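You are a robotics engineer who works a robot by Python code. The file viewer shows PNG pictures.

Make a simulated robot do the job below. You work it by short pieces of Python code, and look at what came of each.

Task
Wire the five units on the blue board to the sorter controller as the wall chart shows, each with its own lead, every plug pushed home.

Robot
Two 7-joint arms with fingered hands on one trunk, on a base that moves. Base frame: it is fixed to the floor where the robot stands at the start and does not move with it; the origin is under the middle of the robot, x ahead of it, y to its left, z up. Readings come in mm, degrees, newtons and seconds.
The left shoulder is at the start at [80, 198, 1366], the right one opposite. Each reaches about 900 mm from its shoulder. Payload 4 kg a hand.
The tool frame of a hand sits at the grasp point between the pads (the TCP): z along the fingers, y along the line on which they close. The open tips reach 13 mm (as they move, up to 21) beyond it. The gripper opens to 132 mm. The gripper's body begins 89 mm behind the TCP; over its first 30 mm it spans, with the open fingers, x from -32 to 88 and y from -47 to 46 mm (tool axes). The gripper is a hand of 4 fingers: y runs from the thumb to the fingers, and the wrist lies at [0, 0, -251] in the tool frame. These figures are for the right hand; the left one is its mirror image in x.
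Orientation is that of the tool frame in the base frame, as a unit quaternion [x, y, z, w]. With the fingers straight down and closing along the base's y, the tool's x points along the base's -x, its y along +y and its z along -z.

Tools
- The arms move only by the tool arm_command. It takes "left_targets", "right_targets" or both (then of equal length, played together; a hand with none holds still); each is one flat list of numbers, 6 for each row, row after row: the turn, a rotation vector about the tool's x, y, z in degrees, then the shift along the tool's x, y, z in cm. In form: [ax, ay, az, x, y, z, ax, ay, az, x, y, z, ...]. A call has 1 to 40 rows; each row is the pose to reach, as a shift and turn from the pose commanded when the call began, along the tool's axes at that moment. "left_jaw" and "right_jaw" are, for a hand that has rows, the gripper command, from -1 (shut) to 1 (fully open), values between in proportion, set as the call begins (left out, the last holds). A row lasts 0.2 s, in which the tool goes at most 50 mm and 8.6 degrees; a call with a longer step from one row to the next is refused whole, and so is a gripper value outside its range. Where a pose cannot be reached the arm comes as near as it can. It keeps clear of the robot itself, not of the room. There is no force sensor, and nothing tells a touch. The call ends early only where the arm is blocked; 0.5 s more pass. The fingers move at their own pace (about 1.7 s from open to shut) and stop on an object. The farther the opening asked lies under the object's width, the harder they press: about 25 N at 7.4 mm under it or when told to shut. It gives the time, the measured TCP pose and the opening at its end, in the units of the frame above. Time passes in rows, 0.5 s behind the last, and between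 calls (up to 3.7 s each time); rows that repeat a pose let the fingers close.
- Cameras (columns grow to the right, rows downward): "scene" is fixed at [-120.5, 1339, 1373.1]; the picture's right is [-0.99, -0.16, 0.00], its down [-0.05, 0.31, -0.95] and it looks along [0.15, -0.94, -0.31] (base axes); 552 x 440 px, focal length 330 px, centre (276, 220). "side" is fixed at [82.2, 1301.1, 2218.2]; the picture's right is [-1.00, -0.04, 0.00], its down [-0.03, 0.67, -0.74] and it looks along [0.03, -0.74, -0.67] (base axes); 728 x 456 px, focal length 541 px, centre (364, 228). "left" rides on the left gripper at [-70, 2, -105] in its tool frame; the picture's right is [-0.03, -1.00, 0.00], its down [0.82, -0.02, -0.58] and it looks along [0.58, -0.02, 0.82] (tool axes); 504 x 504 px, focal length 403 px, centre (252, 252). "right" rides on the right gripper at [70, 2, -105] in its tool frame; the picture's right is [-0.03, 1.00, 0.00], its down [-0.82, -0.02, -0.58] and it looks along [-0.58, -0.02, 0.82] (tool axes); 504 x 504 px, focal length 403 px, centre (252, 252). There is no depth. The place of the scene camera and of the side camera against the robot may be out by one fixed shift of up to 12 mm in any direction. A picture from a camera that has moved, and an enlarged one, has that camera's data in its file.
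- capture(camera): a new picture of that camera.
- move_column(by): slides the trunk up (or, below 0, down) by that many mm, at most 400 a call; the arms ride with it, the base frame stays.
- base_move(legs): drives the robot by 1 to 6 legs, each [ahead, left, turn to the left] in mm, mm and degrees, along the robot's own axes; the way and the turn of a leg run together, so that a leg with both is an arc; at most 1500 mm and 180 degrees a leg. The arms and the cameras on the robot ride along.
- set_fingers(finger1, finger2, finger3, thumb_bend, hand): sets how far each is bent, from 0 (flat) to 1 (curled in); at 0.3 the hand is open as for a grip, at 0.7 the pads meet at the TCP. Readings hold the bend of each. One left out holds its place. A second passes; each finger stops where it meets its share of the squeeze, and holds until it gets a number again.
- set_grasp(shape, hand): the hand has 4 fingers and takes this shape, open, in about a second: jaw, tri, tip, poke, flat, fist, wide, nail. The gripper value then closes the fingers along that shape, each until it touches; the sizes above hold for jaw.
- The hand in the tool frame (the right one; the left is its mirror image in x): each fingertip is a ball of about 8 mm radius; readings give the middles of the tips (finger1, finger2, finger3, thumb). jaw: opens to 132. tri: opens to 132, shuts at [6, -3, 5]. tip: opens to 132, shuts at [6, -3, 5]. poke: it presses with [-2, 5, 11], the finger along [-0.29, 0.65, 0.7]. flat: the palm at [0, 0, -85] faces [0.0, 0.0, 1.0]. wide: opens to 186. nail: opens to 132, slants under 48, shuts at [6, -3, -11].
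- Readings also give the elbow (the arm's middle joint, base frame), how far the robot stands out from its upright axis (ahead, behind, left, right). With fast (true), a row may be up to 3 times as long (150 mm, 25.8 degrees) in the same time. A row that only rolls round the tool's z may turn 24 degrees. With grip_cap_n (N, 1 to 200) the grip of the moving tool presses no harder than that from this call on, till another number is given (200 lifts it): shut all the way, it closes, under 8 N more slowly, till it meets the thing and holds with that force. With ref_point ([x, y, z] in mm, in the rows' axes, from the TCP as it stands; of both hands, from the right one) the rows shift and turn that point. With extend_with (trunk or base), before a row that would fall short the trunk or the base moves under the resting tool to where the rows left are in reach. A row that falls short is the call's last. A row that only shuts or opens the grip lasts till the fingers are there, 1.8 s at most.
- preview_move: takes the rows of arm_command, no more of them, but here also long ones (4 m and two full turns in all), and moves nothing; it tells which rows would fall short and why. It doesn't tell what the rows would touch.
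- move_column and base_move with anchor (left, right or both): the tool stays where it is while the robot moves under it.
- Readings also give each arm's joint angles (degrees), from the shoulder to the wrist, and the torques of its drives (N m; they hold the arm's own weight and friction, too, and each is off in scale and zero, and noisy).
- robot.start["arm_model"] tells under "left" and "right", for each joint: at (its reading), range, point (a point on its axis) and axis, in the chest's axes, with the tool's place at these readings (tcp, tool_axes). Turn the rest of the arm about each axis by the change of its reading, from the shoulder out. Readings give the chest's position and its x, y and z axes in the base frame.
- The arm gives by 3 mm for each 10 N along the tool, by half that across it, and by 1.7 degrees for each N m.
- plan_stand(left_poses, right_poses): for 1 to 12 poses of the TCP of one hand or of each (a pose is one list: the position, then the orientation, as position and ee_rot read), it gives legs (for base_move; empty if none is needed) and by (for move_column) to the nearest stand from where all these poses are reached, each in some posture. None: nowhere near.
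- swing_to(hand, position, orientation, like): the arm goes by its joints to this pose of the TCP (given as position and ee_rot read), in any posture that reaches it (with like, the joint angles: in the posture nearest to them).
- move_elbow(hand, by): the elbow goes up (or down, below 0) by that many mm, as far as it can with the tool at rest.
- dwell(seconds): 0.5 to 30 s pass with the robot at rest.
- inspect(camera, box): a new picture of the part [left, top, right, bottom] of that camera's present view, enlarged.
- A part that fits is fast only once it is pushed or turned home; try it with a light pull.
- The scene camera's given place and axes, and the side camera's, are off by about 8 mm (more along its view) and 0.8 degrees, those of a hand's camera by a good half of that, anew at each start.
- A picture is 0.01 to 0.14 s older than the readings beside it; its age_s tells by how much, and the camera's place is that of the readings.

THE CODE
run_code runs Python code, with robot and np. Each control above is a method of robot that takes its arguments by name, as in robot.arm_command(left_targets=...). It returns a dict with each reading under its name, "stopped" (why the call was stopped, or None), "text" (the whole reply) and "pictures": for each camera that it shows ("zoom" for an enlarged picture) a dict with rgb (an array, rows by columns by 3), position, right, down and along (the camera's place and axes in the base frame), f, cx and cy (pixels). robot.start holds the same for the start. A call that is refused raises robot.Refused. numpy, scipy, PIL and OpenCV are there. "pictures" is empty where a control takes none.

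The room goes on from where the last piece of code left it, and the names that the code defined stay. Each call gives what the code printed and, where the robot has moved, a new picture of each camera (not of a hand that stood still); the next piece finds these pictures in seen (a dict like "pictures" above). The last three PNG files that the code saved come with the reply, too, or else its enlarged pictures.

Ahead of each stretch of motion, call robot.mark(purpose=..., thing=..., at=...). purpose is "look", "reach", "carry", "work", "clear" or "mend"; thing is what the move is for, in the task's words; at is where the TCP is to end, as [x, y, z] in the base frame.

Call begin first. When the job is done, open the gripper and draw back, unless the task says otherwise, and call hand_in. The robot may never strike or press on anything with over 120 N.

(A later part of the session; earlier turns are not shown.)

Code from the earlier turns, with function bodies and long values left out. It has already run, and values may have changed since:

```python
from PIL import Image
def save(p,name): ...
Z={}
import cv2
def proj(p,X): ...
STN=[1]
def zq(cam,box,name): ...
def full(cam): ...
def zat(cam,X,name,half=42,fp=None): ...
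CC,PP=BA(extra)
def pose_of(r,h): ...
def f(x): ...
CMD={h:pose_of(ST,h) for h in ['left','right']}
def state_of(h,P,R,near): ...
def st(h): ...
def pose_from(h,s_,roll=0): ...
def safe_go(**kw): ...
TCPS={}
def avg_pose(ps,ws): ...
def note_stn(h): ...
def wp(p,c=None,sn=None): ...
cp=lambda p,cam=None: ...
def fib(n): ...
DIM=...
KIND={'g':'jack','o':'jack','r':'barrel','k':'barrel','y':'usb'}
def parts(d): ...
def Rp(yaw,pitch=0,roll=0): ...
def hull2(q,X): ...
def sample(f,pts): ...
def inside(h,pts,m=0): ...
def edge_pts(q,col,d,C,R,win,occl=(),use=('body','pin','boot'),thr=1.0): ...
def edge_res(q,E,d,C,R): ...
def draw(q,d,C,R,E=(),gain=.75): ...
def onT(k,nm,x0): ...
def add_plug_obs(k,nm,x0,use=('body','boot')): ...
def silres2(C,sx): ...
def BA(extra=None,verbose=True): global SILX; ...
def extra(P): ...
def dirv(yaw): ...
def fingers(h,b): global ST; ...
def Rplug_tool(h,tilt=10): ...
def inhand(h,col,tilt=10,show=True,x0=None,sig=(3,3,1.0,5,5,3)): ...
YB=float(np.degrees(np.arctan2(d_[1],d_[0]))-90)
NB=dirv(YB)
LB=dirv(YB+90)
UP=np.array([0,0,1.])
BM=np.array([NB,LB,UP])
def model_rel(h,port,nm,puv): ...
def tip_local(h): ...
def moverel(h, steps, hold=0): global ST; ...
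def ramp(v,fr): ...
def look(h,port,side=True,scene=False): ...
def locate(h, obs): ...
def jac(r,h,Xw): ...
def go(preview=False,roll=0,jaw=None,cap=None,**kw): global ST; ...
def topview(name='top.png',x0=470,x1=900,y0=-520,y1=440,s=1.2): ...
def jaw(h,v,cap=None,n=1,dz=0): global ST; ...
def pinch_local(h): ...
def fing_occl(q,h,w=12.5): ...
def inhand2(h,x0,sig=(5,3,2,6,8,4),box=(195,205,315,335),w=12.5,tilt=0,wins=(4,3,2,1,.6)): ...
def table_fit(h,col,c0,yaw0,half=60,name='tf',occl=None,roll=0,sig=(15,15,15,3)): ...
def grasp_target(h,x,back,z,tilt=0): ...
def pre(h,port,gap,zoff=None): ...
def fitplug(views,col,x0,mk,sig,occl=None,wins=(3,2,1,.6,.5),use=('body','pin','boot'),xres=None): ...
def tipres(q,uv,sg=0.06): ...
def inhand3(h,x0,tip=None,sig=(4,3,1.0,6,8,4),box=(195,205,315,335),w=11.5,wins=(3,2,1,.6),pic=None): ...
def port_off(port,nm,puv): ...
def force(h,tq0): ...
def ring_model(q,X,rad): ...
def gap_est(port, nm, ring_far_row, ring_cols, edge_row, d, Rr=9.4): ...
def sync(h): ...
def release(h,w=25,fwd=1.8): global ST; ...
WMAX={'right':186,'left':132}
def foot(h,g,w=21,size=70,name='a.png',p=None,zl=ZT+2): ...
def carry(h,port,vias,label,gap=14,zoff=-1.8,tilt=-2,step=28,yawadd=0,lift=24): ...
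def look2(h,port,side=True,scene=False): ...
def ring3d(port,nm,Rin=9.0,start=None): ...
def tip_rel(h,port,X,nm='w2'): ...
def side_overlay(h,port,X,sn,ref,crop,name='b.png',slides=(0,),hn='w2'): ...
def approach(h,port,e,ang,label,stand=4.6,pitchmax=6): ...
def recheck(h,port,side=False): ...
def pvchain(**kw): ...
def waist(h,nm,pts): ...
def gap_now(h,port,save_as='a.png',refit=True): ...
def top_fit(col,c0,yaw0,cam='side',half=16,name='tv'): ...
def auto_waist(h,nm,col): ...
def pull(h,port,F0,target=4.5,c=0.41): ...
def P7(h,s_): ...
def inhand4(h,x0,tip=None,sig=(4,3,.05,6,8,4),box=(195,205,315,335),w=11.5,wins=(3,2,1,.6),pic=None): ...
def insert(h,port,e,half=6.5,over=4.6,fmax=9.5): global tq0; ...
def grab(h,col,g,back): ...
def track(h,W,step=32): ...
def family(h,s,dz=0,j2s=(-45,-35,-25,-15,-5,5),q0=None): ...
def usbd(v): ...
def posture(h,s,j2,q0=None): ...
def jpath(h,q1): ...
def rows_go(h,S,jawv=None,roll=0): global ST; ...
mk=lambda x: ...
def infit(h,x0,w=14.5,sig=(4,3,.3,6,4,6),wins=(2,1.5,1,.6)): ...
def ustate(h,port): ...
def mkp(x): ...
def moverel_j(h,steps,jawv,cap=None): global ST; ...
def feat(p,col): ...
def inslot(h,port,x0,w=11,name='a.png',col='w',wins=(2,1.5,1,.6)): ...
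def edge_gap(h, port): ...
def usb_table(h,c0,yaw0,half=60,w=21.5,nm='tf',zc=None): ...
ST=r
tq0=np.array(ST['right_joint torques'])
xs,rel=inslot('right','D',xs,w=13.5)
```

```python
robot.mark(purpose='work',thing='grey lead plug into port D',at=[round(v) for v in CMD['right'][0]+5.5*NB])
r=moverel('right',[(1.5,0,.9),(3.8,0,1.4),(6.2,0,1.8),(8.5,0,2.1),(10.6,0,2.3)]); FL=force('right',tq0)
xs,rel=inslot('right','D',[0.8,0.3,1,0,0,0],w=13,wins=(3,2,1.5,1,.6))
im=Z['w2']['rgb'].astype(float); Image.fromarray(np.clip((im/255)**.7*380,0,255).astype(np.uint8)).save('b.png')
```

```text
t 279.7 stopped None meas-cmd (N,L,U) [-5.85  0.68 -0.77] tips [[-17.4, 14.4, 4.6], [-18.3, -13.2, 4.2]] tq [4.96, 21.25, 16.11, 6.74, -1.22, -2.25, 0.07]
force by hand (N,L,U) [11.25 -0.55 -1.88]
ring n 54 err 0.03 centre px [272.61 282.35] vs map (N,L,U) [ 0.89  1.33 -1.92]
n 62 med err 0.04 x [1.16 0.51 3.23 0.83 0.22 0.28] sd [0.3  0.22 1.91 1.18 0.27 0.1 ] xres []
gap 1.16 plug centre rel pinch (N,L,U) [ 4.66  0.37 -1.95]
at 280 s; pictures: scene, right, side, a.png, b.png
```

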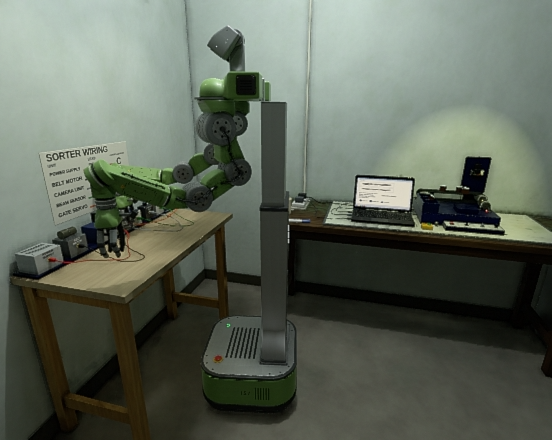

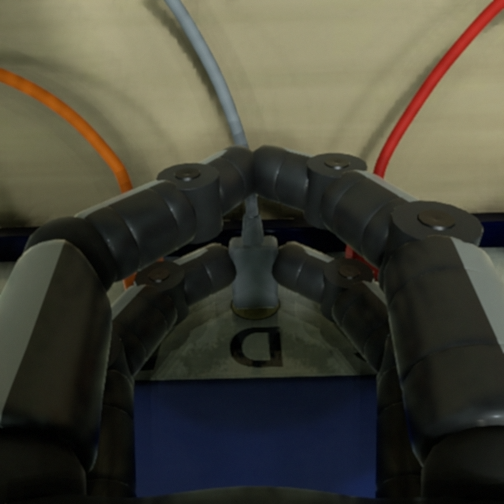

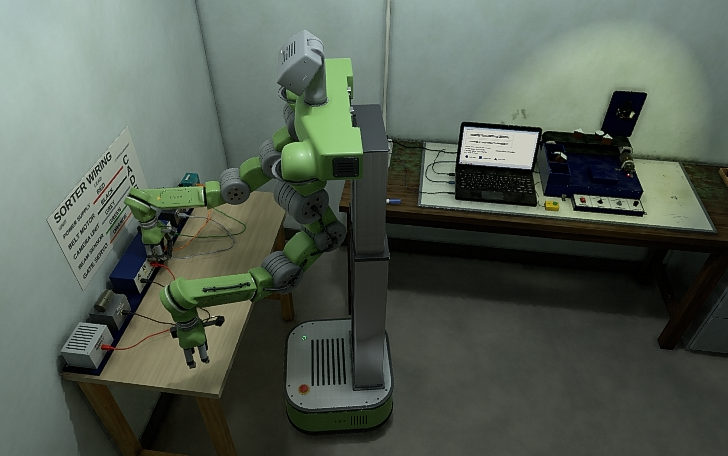

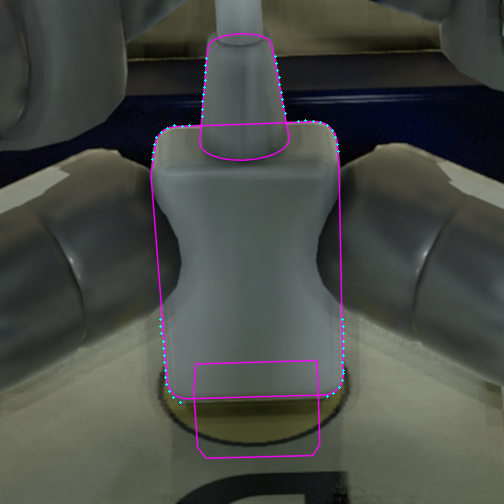

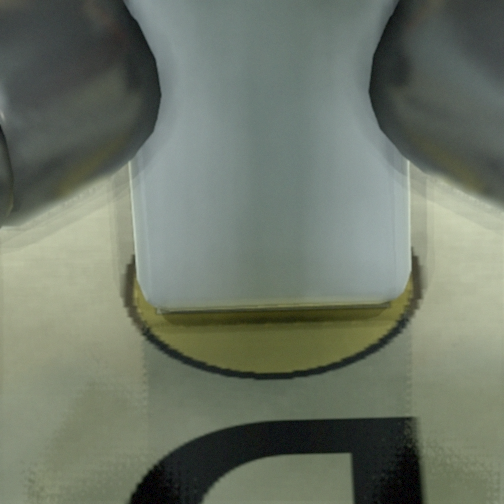

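```python
edge_gap('right','D')
r=moverel('right',[(1.1,0,.7),(2.1,0,1.3)]); FL=force('right',tq0)
xs,rel=inslot('right','D',[0.6,0.3,1.5,0,0,0],w=13); edge_gap('right','D')
```

```text
ring n 54 err 0.03 centre px [272.61 282.35] vs map (N,L,U) [ 0.89  1.33 -1.92]
EDGE GAP 1.0
t 280.2 stopped None meas-cmd (N,L,U) [-7.47  0.8  -1.65] tips [[-17.4, 14.4, 4.6], [-18.3, -13.2, 4.2]] tq [5.52, 23.91, 16.95, 7.18, -1.46, -2.98, 0.03]
force by hand (N,L,U) [15.13  0.07 -2.76]
ring n 51 err 0.033 centre px [271.43 283.71] vs map (N,L,U) [ 0.9   1.3  -1.99]
n 64 med err 0.05 x [ 1.01  0.01  1.8  -1.24  0.28  0.03] sd [0.33 0.2  1.88 1.17 0.27 0.09] xres []
gap 1.01 plug centre rel pinch (N,L,U) [ 4.28  0.22 -2.03]
ring n 51 err 0.033 centre px [271.43 283.71] vs map (N,L,U) [ 0.9   1.3  -1.99]
EDGE GAP 0.84
at 280 s; pictures: scene, side, a.png, b.png
```

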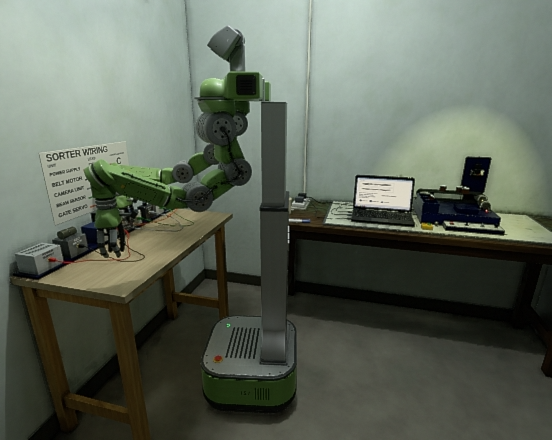

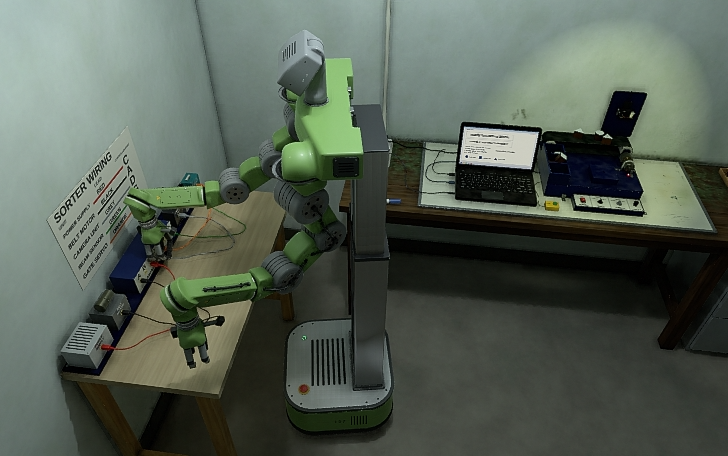

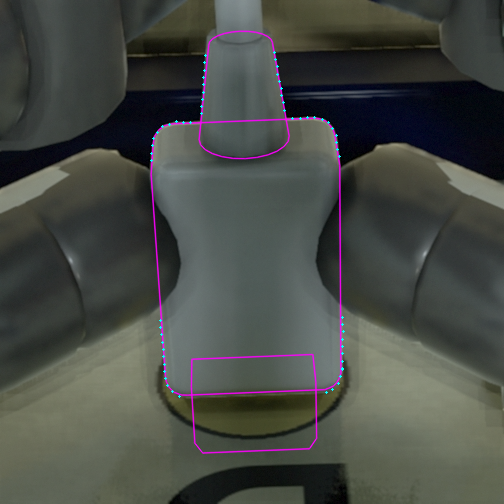

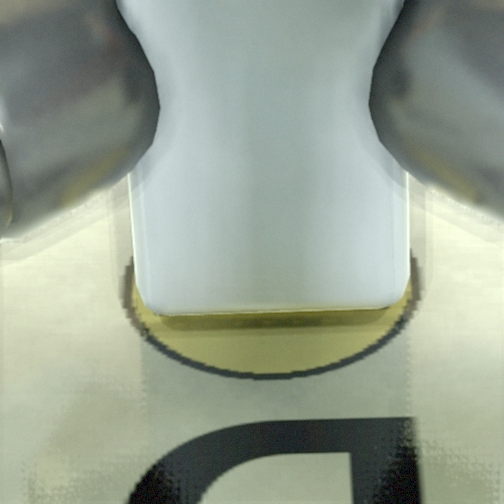

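```python
n=10.6
r=moverel('right',[(-n*f,0,-2.6*f) for f in(.45,.85,.97,1)]); F=force('right',tq0)
xs,rel=inslot('right','D',[0.8,0,1,0,0,0],w=13); edge_gap('right','D')
```

```text
t 281.3 stopped None meas-cmd (N,L,U) [2.34 0.31 2.21] tips [[-17.4, 14.4, 4.6], [-18.3, -13.2, 4.2]] tq [0.93, 14.84, 11.43, 4.27, -0.01, 0.93, 0.07]
force by hand (N,L,U) [-4.48 -1.79  0.79]
ring n 51 err 0.031 centre px [273.01 299.39] vs map (N,L,U) [ 2.01  1.14 -1.44]
n 63 med err 0.04 x [ 1.13  0.6   3.18 -0.67  0.28  0.28] sd [0.32 0.22 1.98 1.24 0.27 0.09] xres []
gap 1.13 plug centre rel pinch (N,L,U) [ 6.29  0.39 -2.6 ]
ring n 51 err 0.031 centre px [273.01 299.39] vs map (N,L,U) [ 2.01  1.14 -1.44]
EDGE GAP 0.96
at 281 s; pictures: scene, side, a.png, b.png
```

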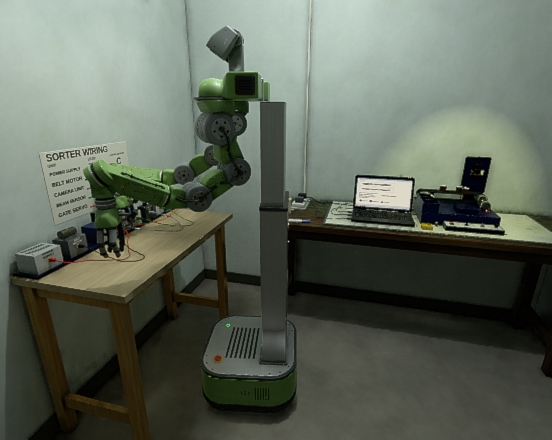

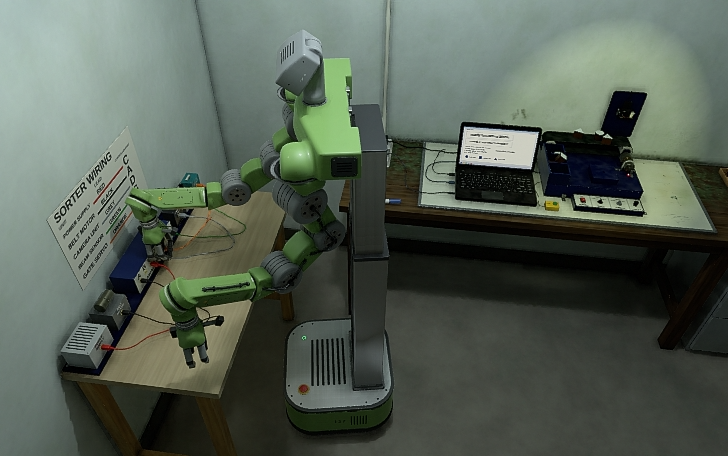

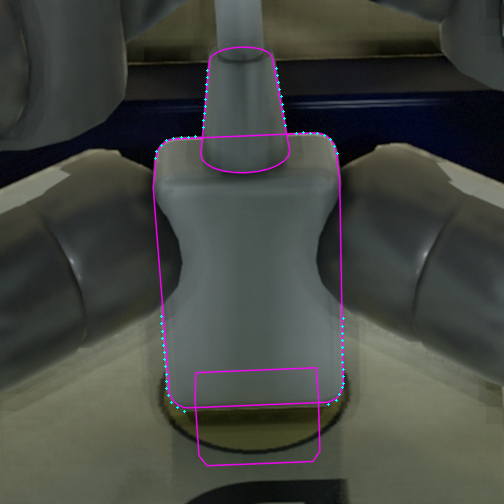

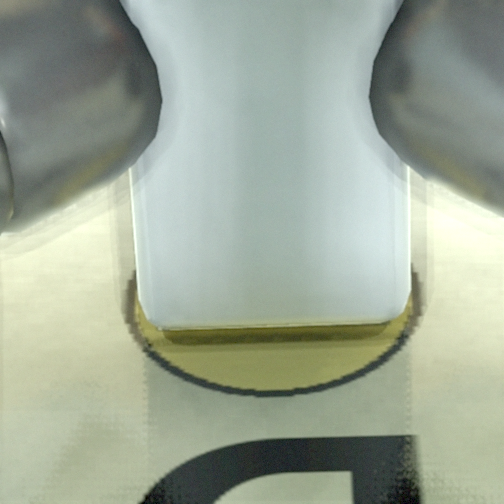

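```python
full('side'); full('scene')
def br(p,g=.7,k=380): return np.clip((p['rgb'].astype(float)/255)**g*k,0,255).astype(np.uint8)
Image.fromarray(br(zat('side',PP['cam']-12*NB,'v1',12))).save('a.png')
Image.fromarray(br(zat('scene',PP['cam']-12*NB,'v2',12))).save('b.png')
Image.fromarray(br(zat('side',PP['D']-12*NB,'v3',12))).save('c.png')
```

```text
at 281 s; pictures: a.png, b.png, c.png
```

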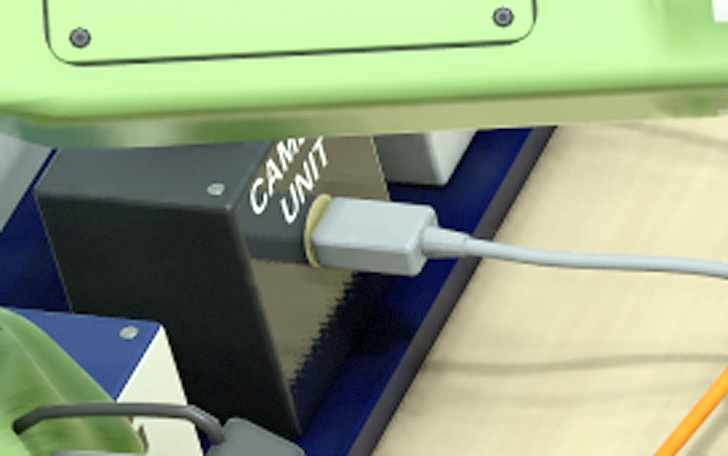

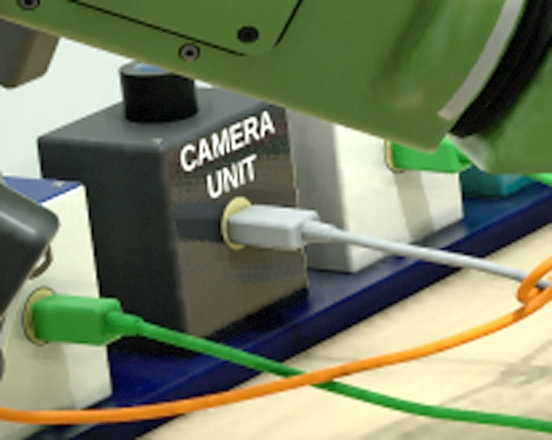

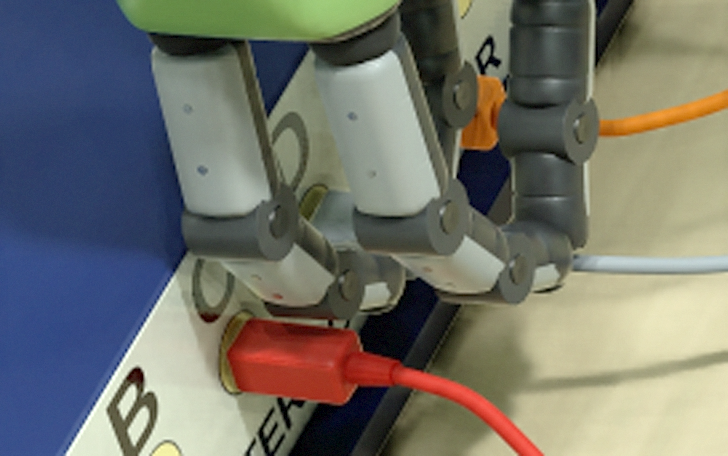

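```python
def seat(cam,port,col,nm,half=9,k=0.0,gain=.8):
    a=zat(cam,PP[port]-12*NB,nm,half); q=wp(a); im=a['rgb'].astype(np.float32)
    d=dict(DIM[KIND[col]]); 
    # yellowness
    f=cv2.GaussianBlur(((im[...,0]+im[...,1])/2-im[...,2]),(0,0),1.0)
    ang=np.linspace(0,2*np.pi,160,endpoint=False); D=np.cos(ang)[:,None]*LB+np.sin(ang)[:,None]*UP
    vd=PP[port]-q['position']; vd/=np.linalg.norm(vd); e1=np.cross(vd,UP); e1/=np.linalg.norm(e1); e2=np.cross(vd,e1)
    def score(o):
        X=PP[port]+o[0]*e1+o[1]*e2; Hh=hull2(q,parts(d)['body']@Rp(YB).T+X-NB*(.5+d['L']/2))
        pi=proj(q,X+8.3*D); po=proj(q,X+9.8*D); ok=~inside(Hh,pi,3)
        return ((sample(f,pi[None])[0]-sample(f,po[None])[0])*ok).sum()
    g=np.arange(-5,5.01,.25); S=np.array([[score((u,v)) for v in g] for u in g]); i,j=np.unravel_index(S.argmax(),S.shape); o=np.array([g[i],g[j]])
    g=np.arange(-.3,.31,.05); S=np.array([[score(o+(u,v)) for v in g] for u in g]); i,j=np.unravel_index(S.argmax(),S.shape); o=o+[g[i],g[j]]
    X=PP[port]+o[0]*e1+o[1]*e2
    def mk(x):
        dd=dict(d); kk=x[3]; dd.update(L=d['L']+2*kk,W=d['W']+2*kk,H=d['H']+2*kk); R_=Rp(YB+x[1],x[2]); return dd,X+x[4]*UP-R_[:,0]*(x[0]+d['L']/2),R_
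    x,ims=fitplug([q],'w' if col=='y' else col,[.5,0,1,0,0],mk,np.array([3,1,3,.3,.3]),wins=(2,1.5,1,.8),use=('body',))
    o_=ims[0].copy(); cv2.polylines(o_,[np.round(ring_model(q,X,9)*8-4).astype(np.int32)],True,(0,0,255),1,cv2.LINE_AA,3)
    print(cam,port,'offset',o.round(2),'GAP',x[0].round(2)); return o_
Image.fromarray(seat('side','cam','y','v1')).save('a.png')
Image.fromarray(seat('scene','cam','y','v2',half=7)).save('b.png')
Image.fromarray(seat('side','C','r','v3')).save('c.png')
_=seat('scene','G','g','v4',half=7)
```

```text
n 82 med err 0.09 x [ 1.03  0.75  1.42 -0.11  0.38] sd [0.12 0.68 0.54 0.04 0.11] xres []
side cam offset [-0.1  0.1] GAP 1.03
n 54 med err 0.13 x [ 1.32  0.66  2.09 -0.12  0.43] sd [0.2  0.89 0.31 0.04 0.1 ] xres []
scene cam offset [-0.2   0.05] GAP 1.32
n 92 med err 0.07 x [-0.01  0.15  1.75 -0.07 -0.33] sd [0.13 0.67 0.75 0.03 0.1 ] xres []
side C offset [0.1 0.1] GAP -0.01
n 65 med err 0.05 x [ 0.01 -0.01  0.07 -0.15  0.13] sd [0.18 0.91 0.37 0.03 0.07] xres []
scene G offset [0.1 0.1] GAP 0.01
at 281 s; pictures: a.png, b.png, c.png
```

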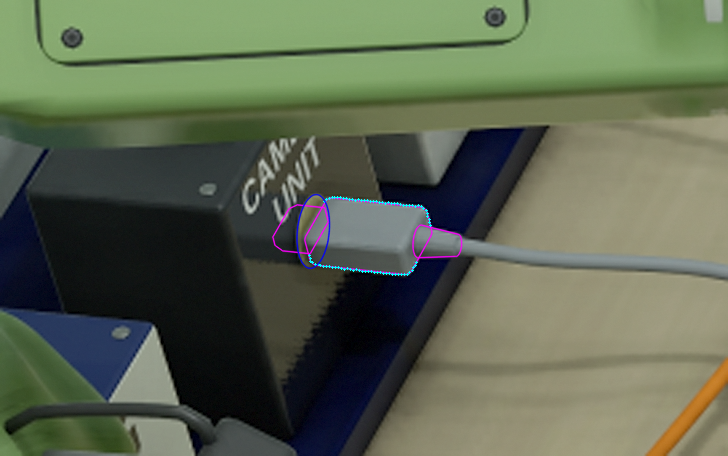

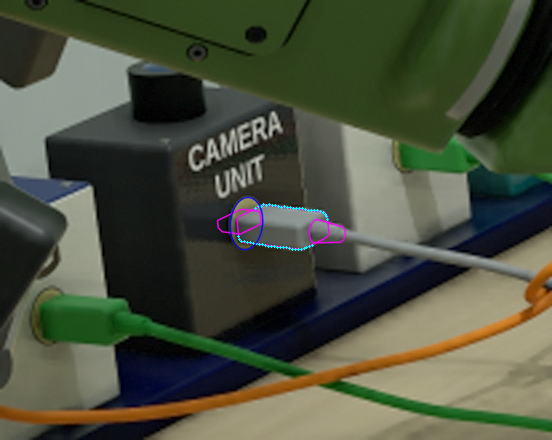

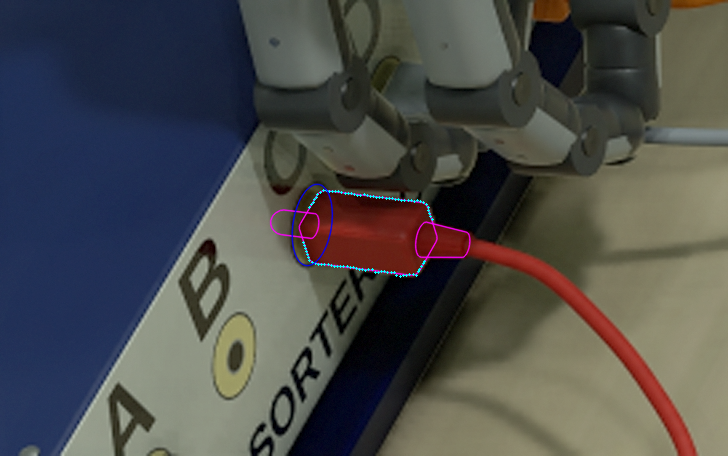

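```python
r=moverel_j('right',[(2,0,.4),(5,0,1.2),(8,0,2.0),(10.6,0,2.7),(12.4,0,3.2),(13.8,0,3.6)],-1,cap=200); FL=force('right',tq0)
xs,rel=inslot('right','D',[0.6,0,1,0,0,0],w=13,wins=(3,2,1.5,1,.6)); edge_gap('right','D')
```

```text
t 282.9 None meas-cmd [-8.36  0.37 -2.02] [[18.0, 4.6, 4.1], [-18.0, 12.6, 5.0], [-18.3, -13.2, 4.2], [17.0, -3.2, 4.0]] tq [5.17, 25.22, 18.22, 7.71, -1.29, -3.6, 0.05]
force by hand (N,L,U) [18.67  2.11 -3.97]
ring n 47 err 0.031 centre px [269.97 288.68] vs map (N,L,U) [ 2.35  1.07 -3.04]
n 62 med err 0.05 x [ 1.21 -0.24  0.13  1.16  0.36  0.08] sd [0.34 0.21 2.02 1.09 0.28 0.1 ] xres []
gap 1.21 plug centre rel pinch (N,L,U) [ 3.47  0.2  -2.9 ]
ring n 47 err 0.031 centre px [269.97 288.68] vs map (N,L,U) [ 2.35  1.07 -3.04]
EDGE GAP 0.5
at 283 s; pictures: scene, right, side, a.png, b.png
```

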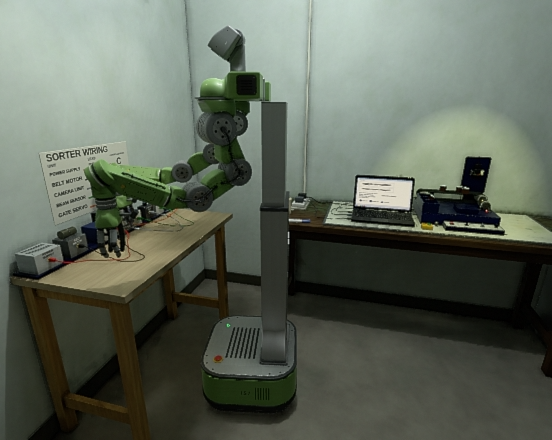

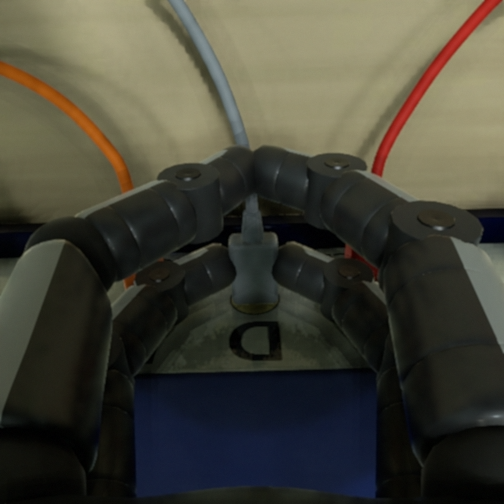

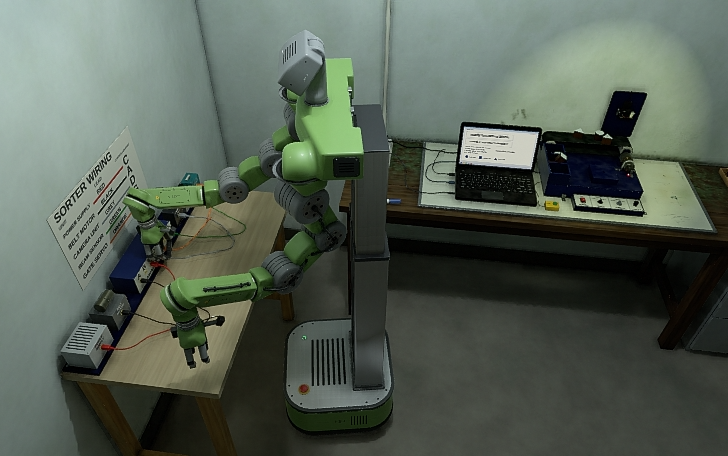

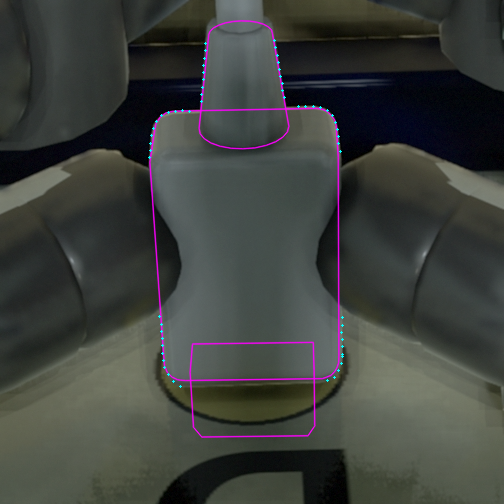

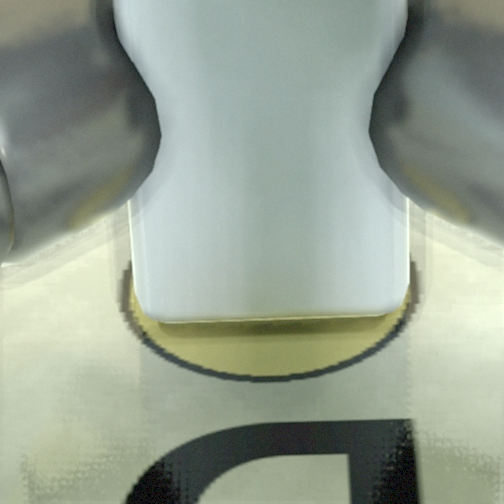

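```python
def seat2(cam,port,col,half=5,fcol=None):
    full(cam); a=zat(cam,PP[port]-10*NB,'vv',half); q=wp(a); im=a['rgb'].astype(np.float32); d=dict(DIM[KIND[col]])
    f=cv2.GaussianBlur(((im[...,0]+im[...,1])/2-im[...,2]),(0,0),1.5)
    ang=np.linspace(0,2*np.pi,160,endpoint=False); D=np.cos(ang)[:,None]*LB+np.sin(ang)[:,None]*UP
    vd=PP[port]-q['position']; vd/=np.linalg.norm(vd); e1=np.cross(vd,UP); e1/=np.linalg.norm(e1); e2=np.cross(vd,e1)
    def score(o):
        X=PP[port]+o[0]*e1+o[1]*e2; Hh=hull2(q,parts(d)['body']@Rp(YB).T+X-NB*(.5+d['L']/2))
        pi=proj(q,X+8.4*D); po=proj(q,X+9.6*D); ok=~inside(Hh,pi,4)
        return ((sample(f,pi[None])[0]-sample(f,po[None])[0])*ok).sum()
    g=np.arange(-1,1.01,.05); S=np.array([[score((u,v)) for v in g] for u in g]); i,j=np.unravel_index(S.argmax(),S.shape); o=np.array([g[i],g[j]])
    X=PP[port]+o[0]*e1+o[1]*e2
    out=br(a,.8,400).copy()
    cv2.polylines(out,[np.round(ring_model(q,X,9)*8-4).astype(np.int32)],True,(0,0,255),1,cv2.LINE_AA,3)
    for g_,c in((0,(255,0,255)),(1,(0,255,255))):
        Hh=hull2(q,parts(d)['body']@Rp(YB,1.2).T+X-Rp(YB,1.2)[:,0]*(g_+d['L']/2)); cv2.polylines(out,[np.round(Hh*8-4).astype(np.int32)],True,c,1,cv2.LINE_AA,3)
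    print(o); return np.vstack([br(a,.8,400),out])
Image.fromarray(seat2('side','cam','y')).save('a.png'); Image.fromarray(seat2('scene','cam','y',half=4.5)).save('b.png'); Image.fromarray(seat2('side','C','r')).save('c.png')
```

```text
[-0.1  0.1]
[-0.2   0.05]
[0.1  0.05]
at 283 s; pictures: a.png, b.png, c.png
```

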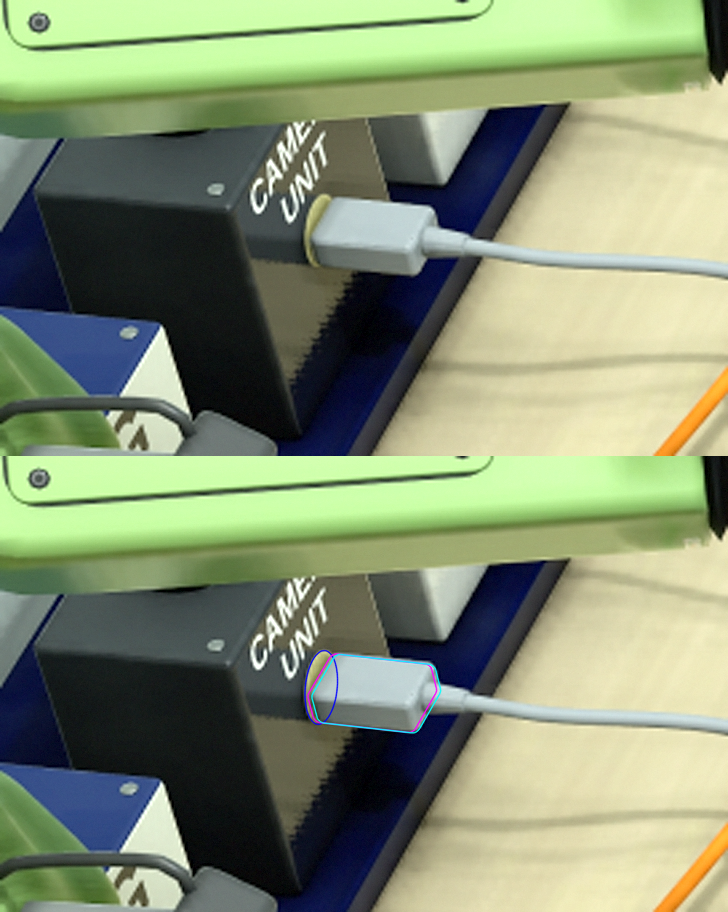

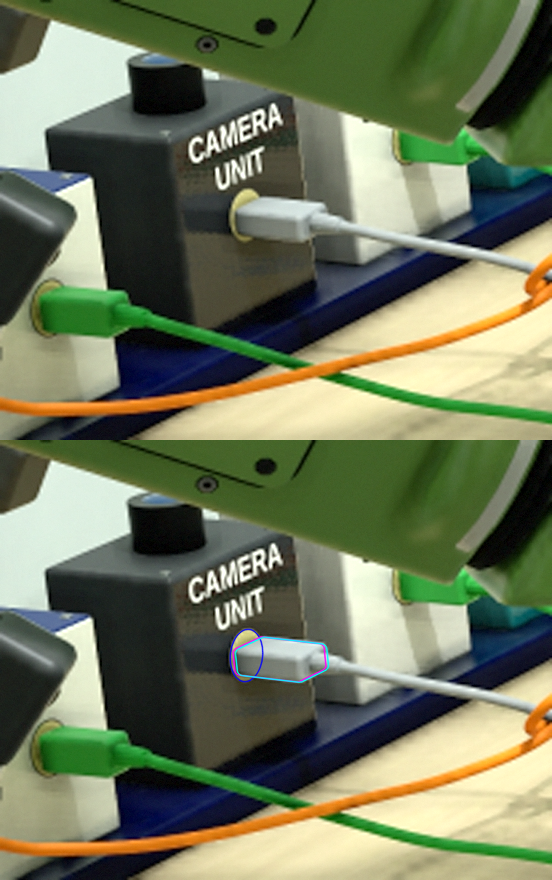

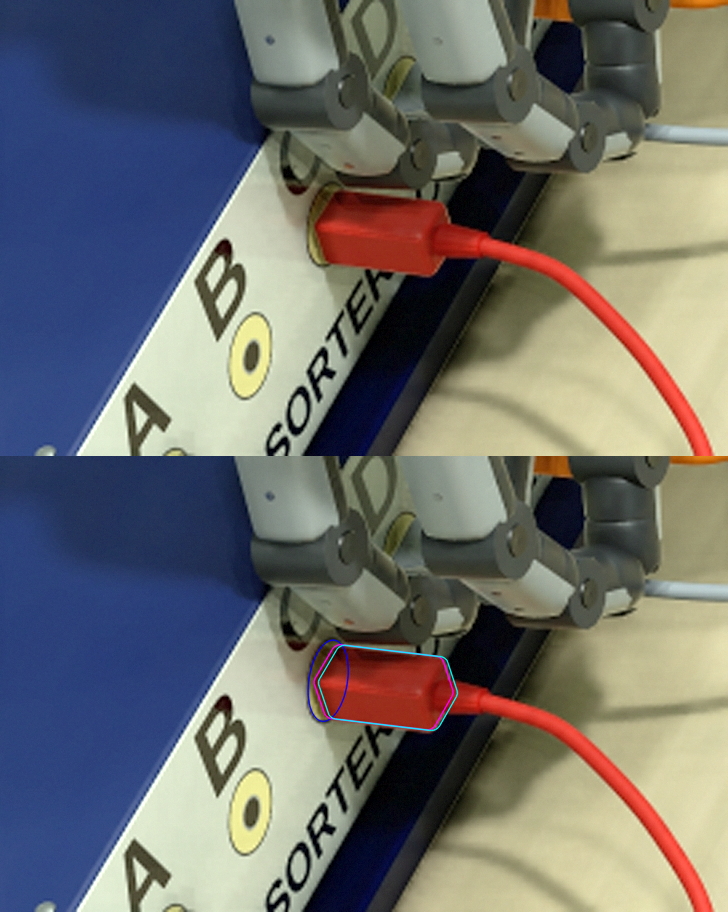

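```python
print(state_of('right',*pose_of(ST,'right'),-6), st('right'))
r=moverel('right',[(-4,0,-1.2),(-7.4,0,-2.4),(-8.2,0,-2.7)]); force('right',tq0)
r=moverel_j('right',[(0,0,.4),(-1,0,.8),(-7,0,.8),(-13.5,0,.4),(-16,0,-1.5),(-16.2,0,-2.8)],-1+2*20.5/WMAX['right'],cap=200)
force('right',tq0)
note_stn('right'); full('right'); a=zq('right',[190,225,320,355],'IHy'); save(a,'a.png')
zat('right',PP['D']-3*NB,'w2',42); X=ring3d('D','w2'); P,R=TCPS['right',STN[0]]; print('pinch rel port (N,L,U)',BM@(P+R@pinch_local('right')-X)); edge_gap('right','D')
```

```text
[845.94 -43.72 829.46  -6.65  -5.62] [854.33 -44.88 831.72  -6.46  -4.85]
t 283.7 stopped None meas-cmd (N,L,U) [-1.59  0.19  0.84] tips [[-18.4, 13.9, 4.6], [-18.3, -13.2, 4.2]] tq [2.1, 18.38, 13.88, 6.08, -0.55, -1.14, 0.03]
force by hand (N,L,U) [ 6.33  0.5  -2.16]
t 286.0 None meas-cmd [-1.18 -0.33  0.28] [[17.3, 17.6, 4.5], [-17.6, 19.2, 6.6], [-18.1, -19.2, 6.6], [18.0, -18.4, 5.8]] tq [0.85, 17.02, 12.36, 4.99, 0.01, -0.04, 0.1]
force by hand (N,L,U) [ 1.08  0.63 -1.54]
ring n 46 err 0.029 centre px [264.95 280.16] vs map (N,L,U) [ 2.06  0.81 -2.96]
pinch rel port (N,L,U) [-34.59  -0.48  -0.04]
ring n 46 err 0.029 centre px [264.95 280.16] vs map (N,L,U) [ 2.06  0.81 -2.96]
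EDGE GAP 0.65
at 286 s; pictures: scene, right, side, a.png, b.png
```

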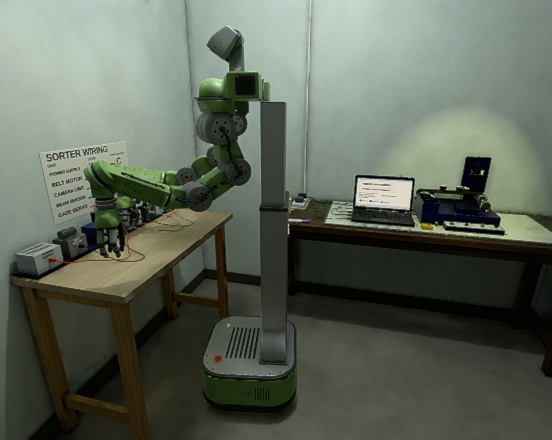

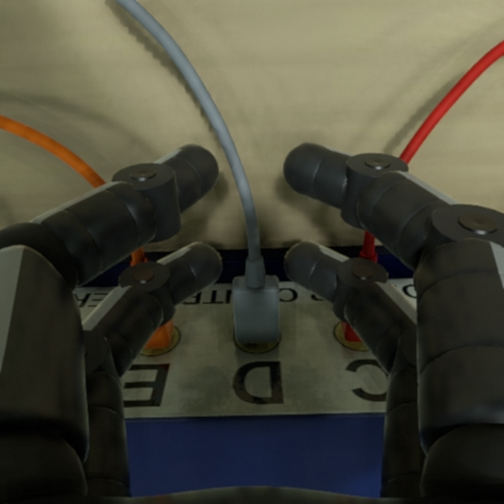

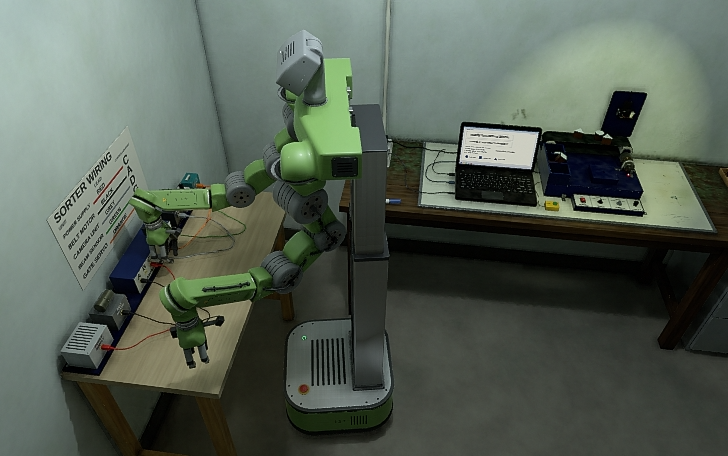

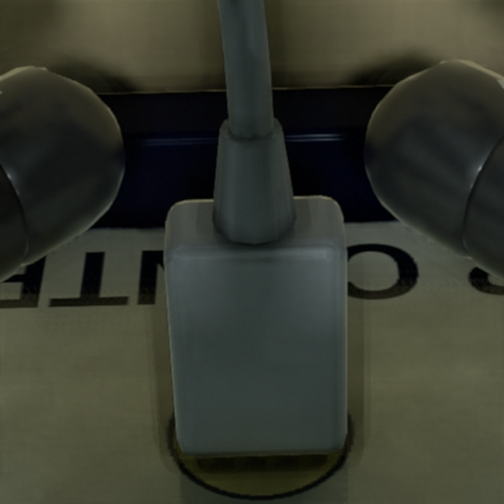

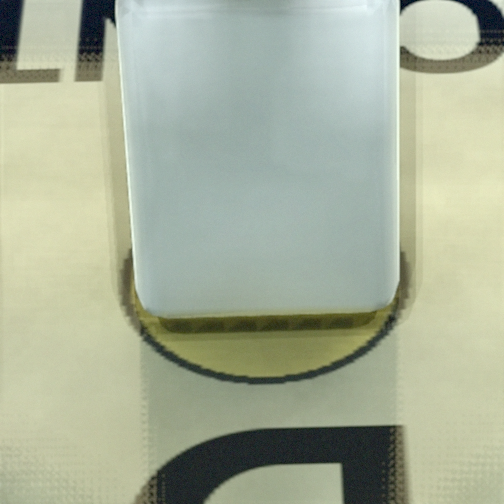

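```python
r=moverel_j('right',[(0,.4,0)]*2,-1,cap=200)
t=r['right_fingertips']
if t[1][1]-t[2][1]>21: r=jaw('right',-1)
r=moverel('right',[(2.4,0,.6),(5,0,1.3),(7.6,0,2.0),(10,0,2.6)]); FL=force('right',tq0)
def push_look(port,h='right'):
    note_stn(h); a=zq(h,[190,215,320,345],'IHy'); save(a,'a.png')
    zat(h,PP[port]-3*NB,'w2',42); X=ring3d(port,'w2'); P,R=TCPS[h,STN[0]]; print('pinch rel port (N,L,U)',BM@(P+R@pinch_local(h)-X)); return edge_gap(h,port)
push_look('D')
```

```text
t 287.3 None meas-cmd [-1.54 -0.16 -0.12] [[18.1, 5.9, 6.0], [-18.6, 8.7, 4.5], [-18.4, -7.5, 3.9], [18.3, -2.8, 4.4]] tq [0.99, 18.68, 14.48, 5.95, -0.25, -0.54, 0.14]
t 288.6 stopped None meas-cmd (N,L,U) [-11.22   1.34  -5.18] tips [[-17.4, 2.9, 1.7], [-18.4, -3.8, 3.1]] tq [7.17, 29.58, 22.16, 9.95, -1.93, -4.78, 0.06]
force by hand (N,L,U) [24.63  2.08 -0.2 ]
ring n 32 err 0.031 centre px [276.49 289.6 ] vs map (N,L,U) [ 2.27  1.61 -2.3 ]
pinch rel port (N,L,U) [-34.84   1.13  -3.5 ]
ring n 32 err 0.031 centre px [276.49 289.6 ] vs map (N,L,U) [ 2.27  1.61 -2.3 ]
EDGE GAP -0.93
at 289 s; pictures: scene, right, side, a.png, b.png
```

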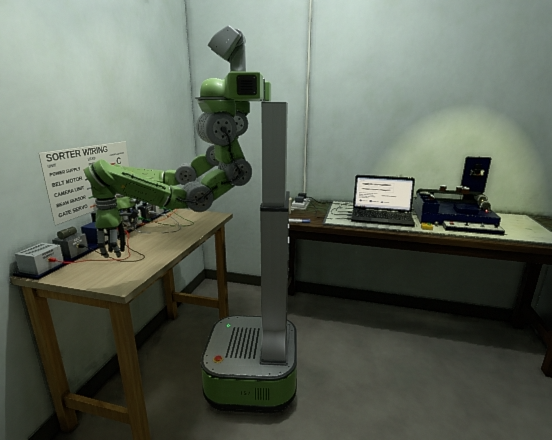

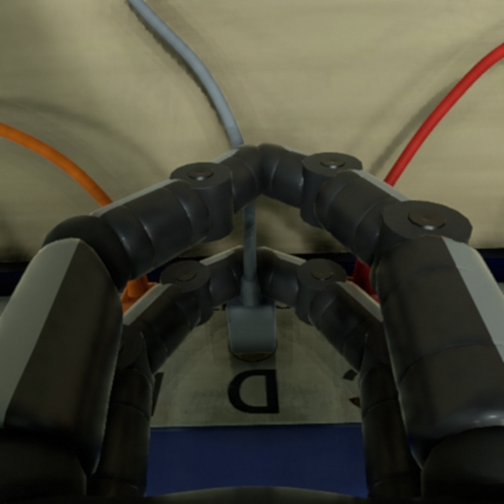

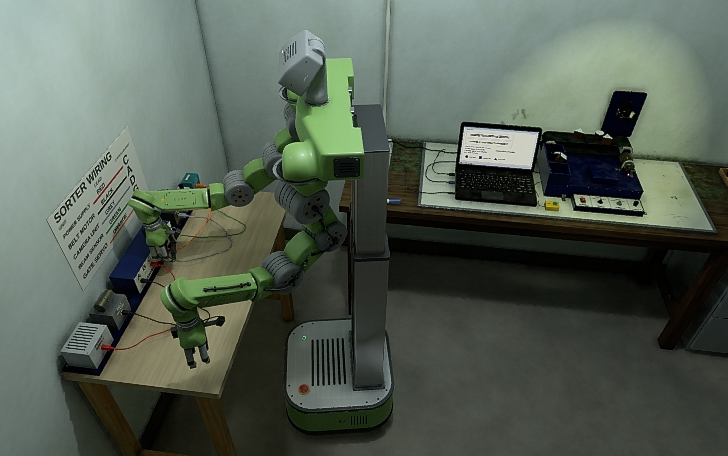

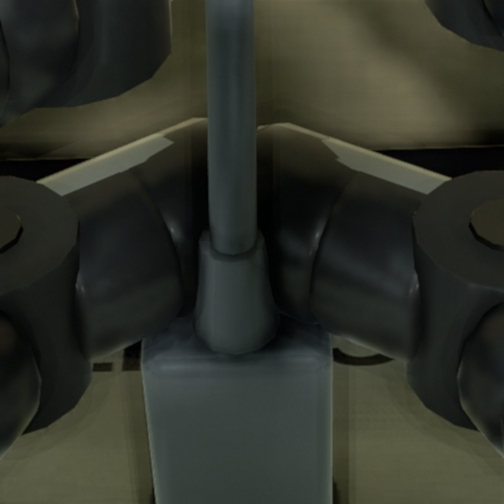

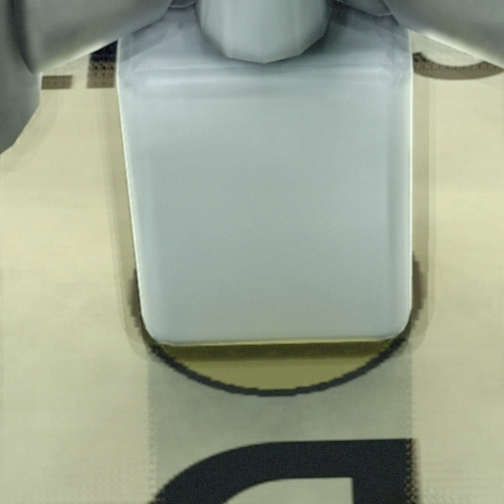

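```python
r=moverel_j('right',[(-2.5,0,-1.2),(-6.5,0,-2.6),(-10,0,-3.2),(-12,0,-2.0)],-1+2*20.5/WMAX['right'])
force('right',tq0); push_look('D')
full('side'); save(zat('side',PP['D']-20*NB,'d5',14),'c.png')
```

```text
t 289.9 None meas-cmd [0.73 1.17 0.78] [[18.0, 18.0, 4.8], [-18.1, 24.0, 6.7], [-17.5, -20.5, 6.4], [19.2, -19.1, 4.9]] tq [0.56, 16.1, 13.03, 5.32, -0.05, 0.18, 0.01]
force by hand (N,L,U) [-0.19 -0.02  0.33]
ring n 43 err 0.036 centre px [280.03 288.35] vs map (N,L,U) [ 2.19  1.76 -1.85]
pinch rel port (N,L,U) [-34.87   0.14  -0.48]
ring n 43 err 0.036 centre px [280.03 288.35] vs map (N,L,U) [ 2.19  1.76 -1.85]
EDGE GAP 0.35
at 290 s; pictures: scene, right, side, a.png, b.png, c.png
```

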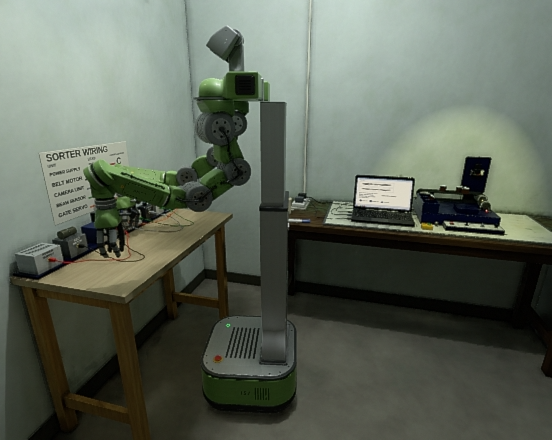

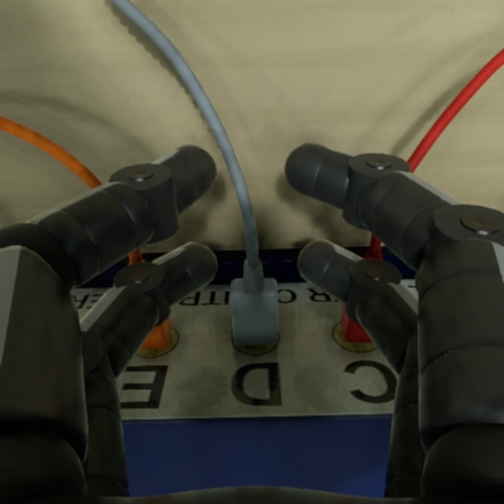

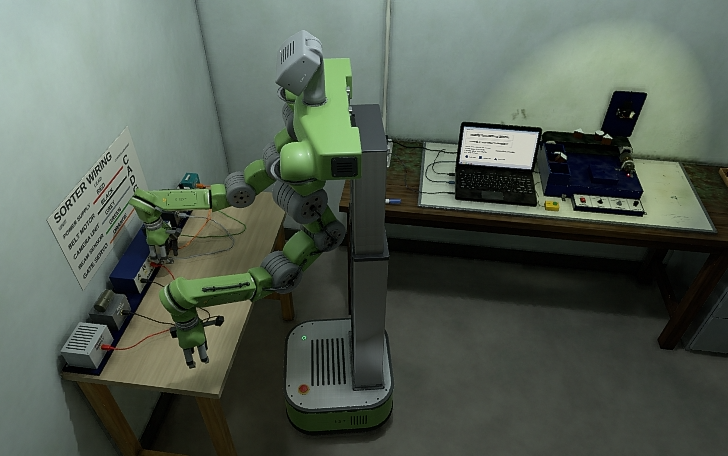

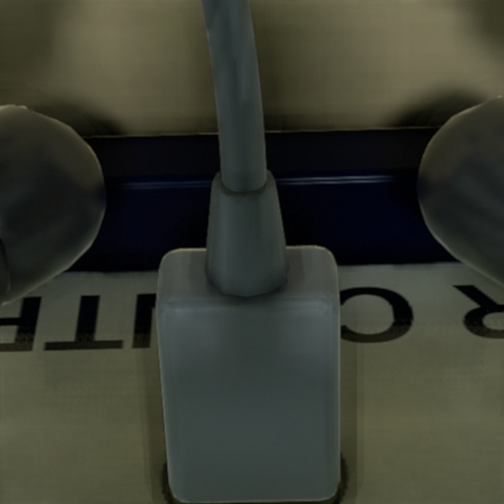

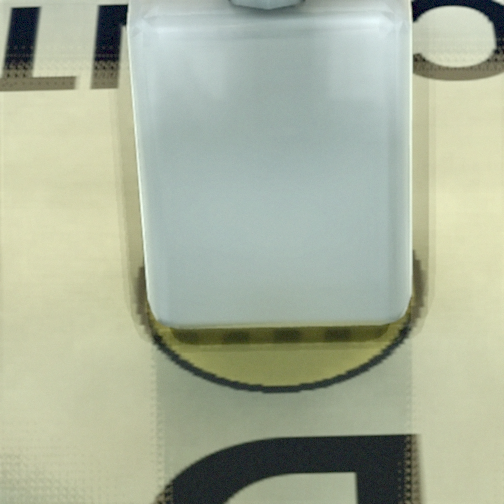

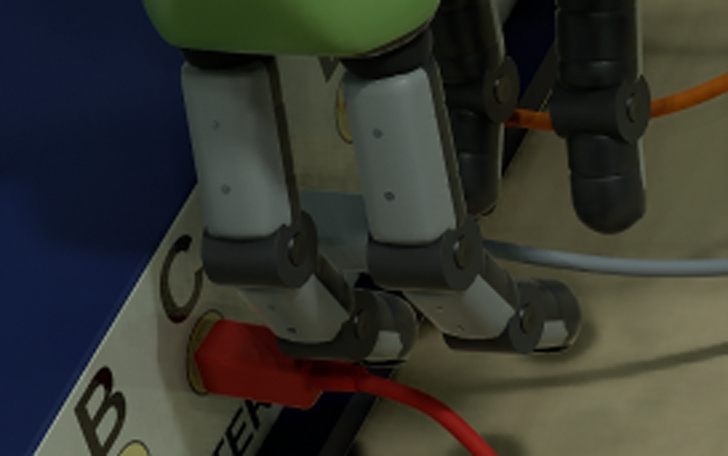

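```python
s0=st('right'); print(s0)
end=[715,-175,915,-8,0]
robot.mark(purpose='clear',thing='grey lead plug in port D',at=[round(v) for v in pose_from('right',np.array(end,float))[0]])
W=[[s0[0]-1,s0[1],s0[2]+12,s0[3],s0[4]],[s0[0]-8,s0[1],s0[2]+40,s0[3],-4],[785,-85,900,-7,-2],end]
r=safe_go(right=dict(wps=W,step=30))
full('side'); full('scene')
Image.fromarray(seat('side','D','y','v1')).save('a.png')
Image.fromarray(seat('scene','D','y','v2',half=7)).save('b.png')
for cam in ('side','scene'):
    for port,col in (('C','r'),('E','o'),('A','k'),('G','g'),('cam','y')):
        try: _=seat(cam,port,col,'v3')
        except Exception as ex: print(cam,port,'fail',ex)
```

```text
[828.09 -41.89 826.82  -6.46  -4.85]
10 rows t 292.3 stopped None
right meas [ 715.53 -175.91  915.97   -8.38    0.22] cmd [ 715. -175.  915.   -8.    0.] q [1.0, -18.9, 65.5, 71.8, 104.9, 165.0, 28.3] tq [0.28, 9.39, 12.87, 4.81, -0.13, 0.08, 0.04] 
  w 19.8 wide [[18.0, 18.0, 4.8], [-17.7, 18.5, 4.8], [-18.2, -19.1, 6.3], [19.2, -19.1, 4.9]]
n 80 med err 0.07 x [ 0.21 -0.22 -1.42  0.02  0.08] sd [0.11 0.66 0.65 0.03 0.1 ] xres []
side D offset [-0.    0.15] GAP 0.21
n 26 med err 0.18 x [ 0.17  0.09 -2.56 -0.02 -0.18] sd [0.29 0.82 0.67 0.09 0.19] xres []
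scene D offset [1.65 4.4 ] GAP 0.17
n 92 med err 0.11 x [ 0.09 -0.5   4.44 -0.06 -0.39] sd [0.13 0.68 0.84 0.03 0.11] xres []
side C offset [0.05 0.05] GAP 0.09
n 95 med err 0.14 x [-1.91 -0.3   1.75  0.12  0.79] sd [0.12 0.66 0.75 0.02 0.15] xres []
side E offset [2.35 1.25] GAP -1.91
n 91 med err 0.09 x [ 0.03 -0.22 -0.84 -0.06 -0.07] sd [0.11 0.52 0.98 0.05 0.14] xres []
side A offset [-0.05  0.15] GAP 0.03
n 96 med err 0.08 x [ 0.19  0.52  0.19 -0.01 -0.02] sd [0.11 0.66 0.69 0.03 0.09] xres []
side G offset [ 0.05 -0.  ] GAP 0.19
n 83 med err 0.07 x [ 0.88  0.64  0.58 -0.    0.12] sd [0.11 0.72 0.67 0.03 0.09] xres []
side cam offset [-0.05  0.05] GAP 0.88
n 47 med err 0.19 x [ 3.19  0.   -0.78 -0.26  0.02] sd [0.27 0.92 0.48 0.04 0.11] xres []
scene C offset [1.55 2.8 ] GAP 3.19
n 51 med err 0.19 x [-0.44 -0.65 -4.79 -0.52  0.09] sd [0.26 0.87 0.56 0.05 0.11] xres []
scene E offset [3.   1.95] GAP -0.44
n 43 med err 0.25 x [-2.56 -0.27  5.57 -0.34 -0.53] sd [0.2  0.88 0.79 0.05 0.12] xres []
scene A offset [5.3  4.55] GAP -2.56
n 67 med err 0.02 x [ 0.3   0.28  0.04 -0.07  0.17] sd [0.18 0.95 0.4  0.03 0.07] xres []
scene G offset [0.05 0.1 ] GAP 0.3
n 54 med err 0.09 x [ 1.58 -0.18  2.59 -0.06  0.55] sd [0.21 0.91 0.59 0.05 0.11] xres []
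scene cam offset [-0.2   0.05] GAP 1.58
at 292 s; pictures: scene, right, side, a.png, b.png
```

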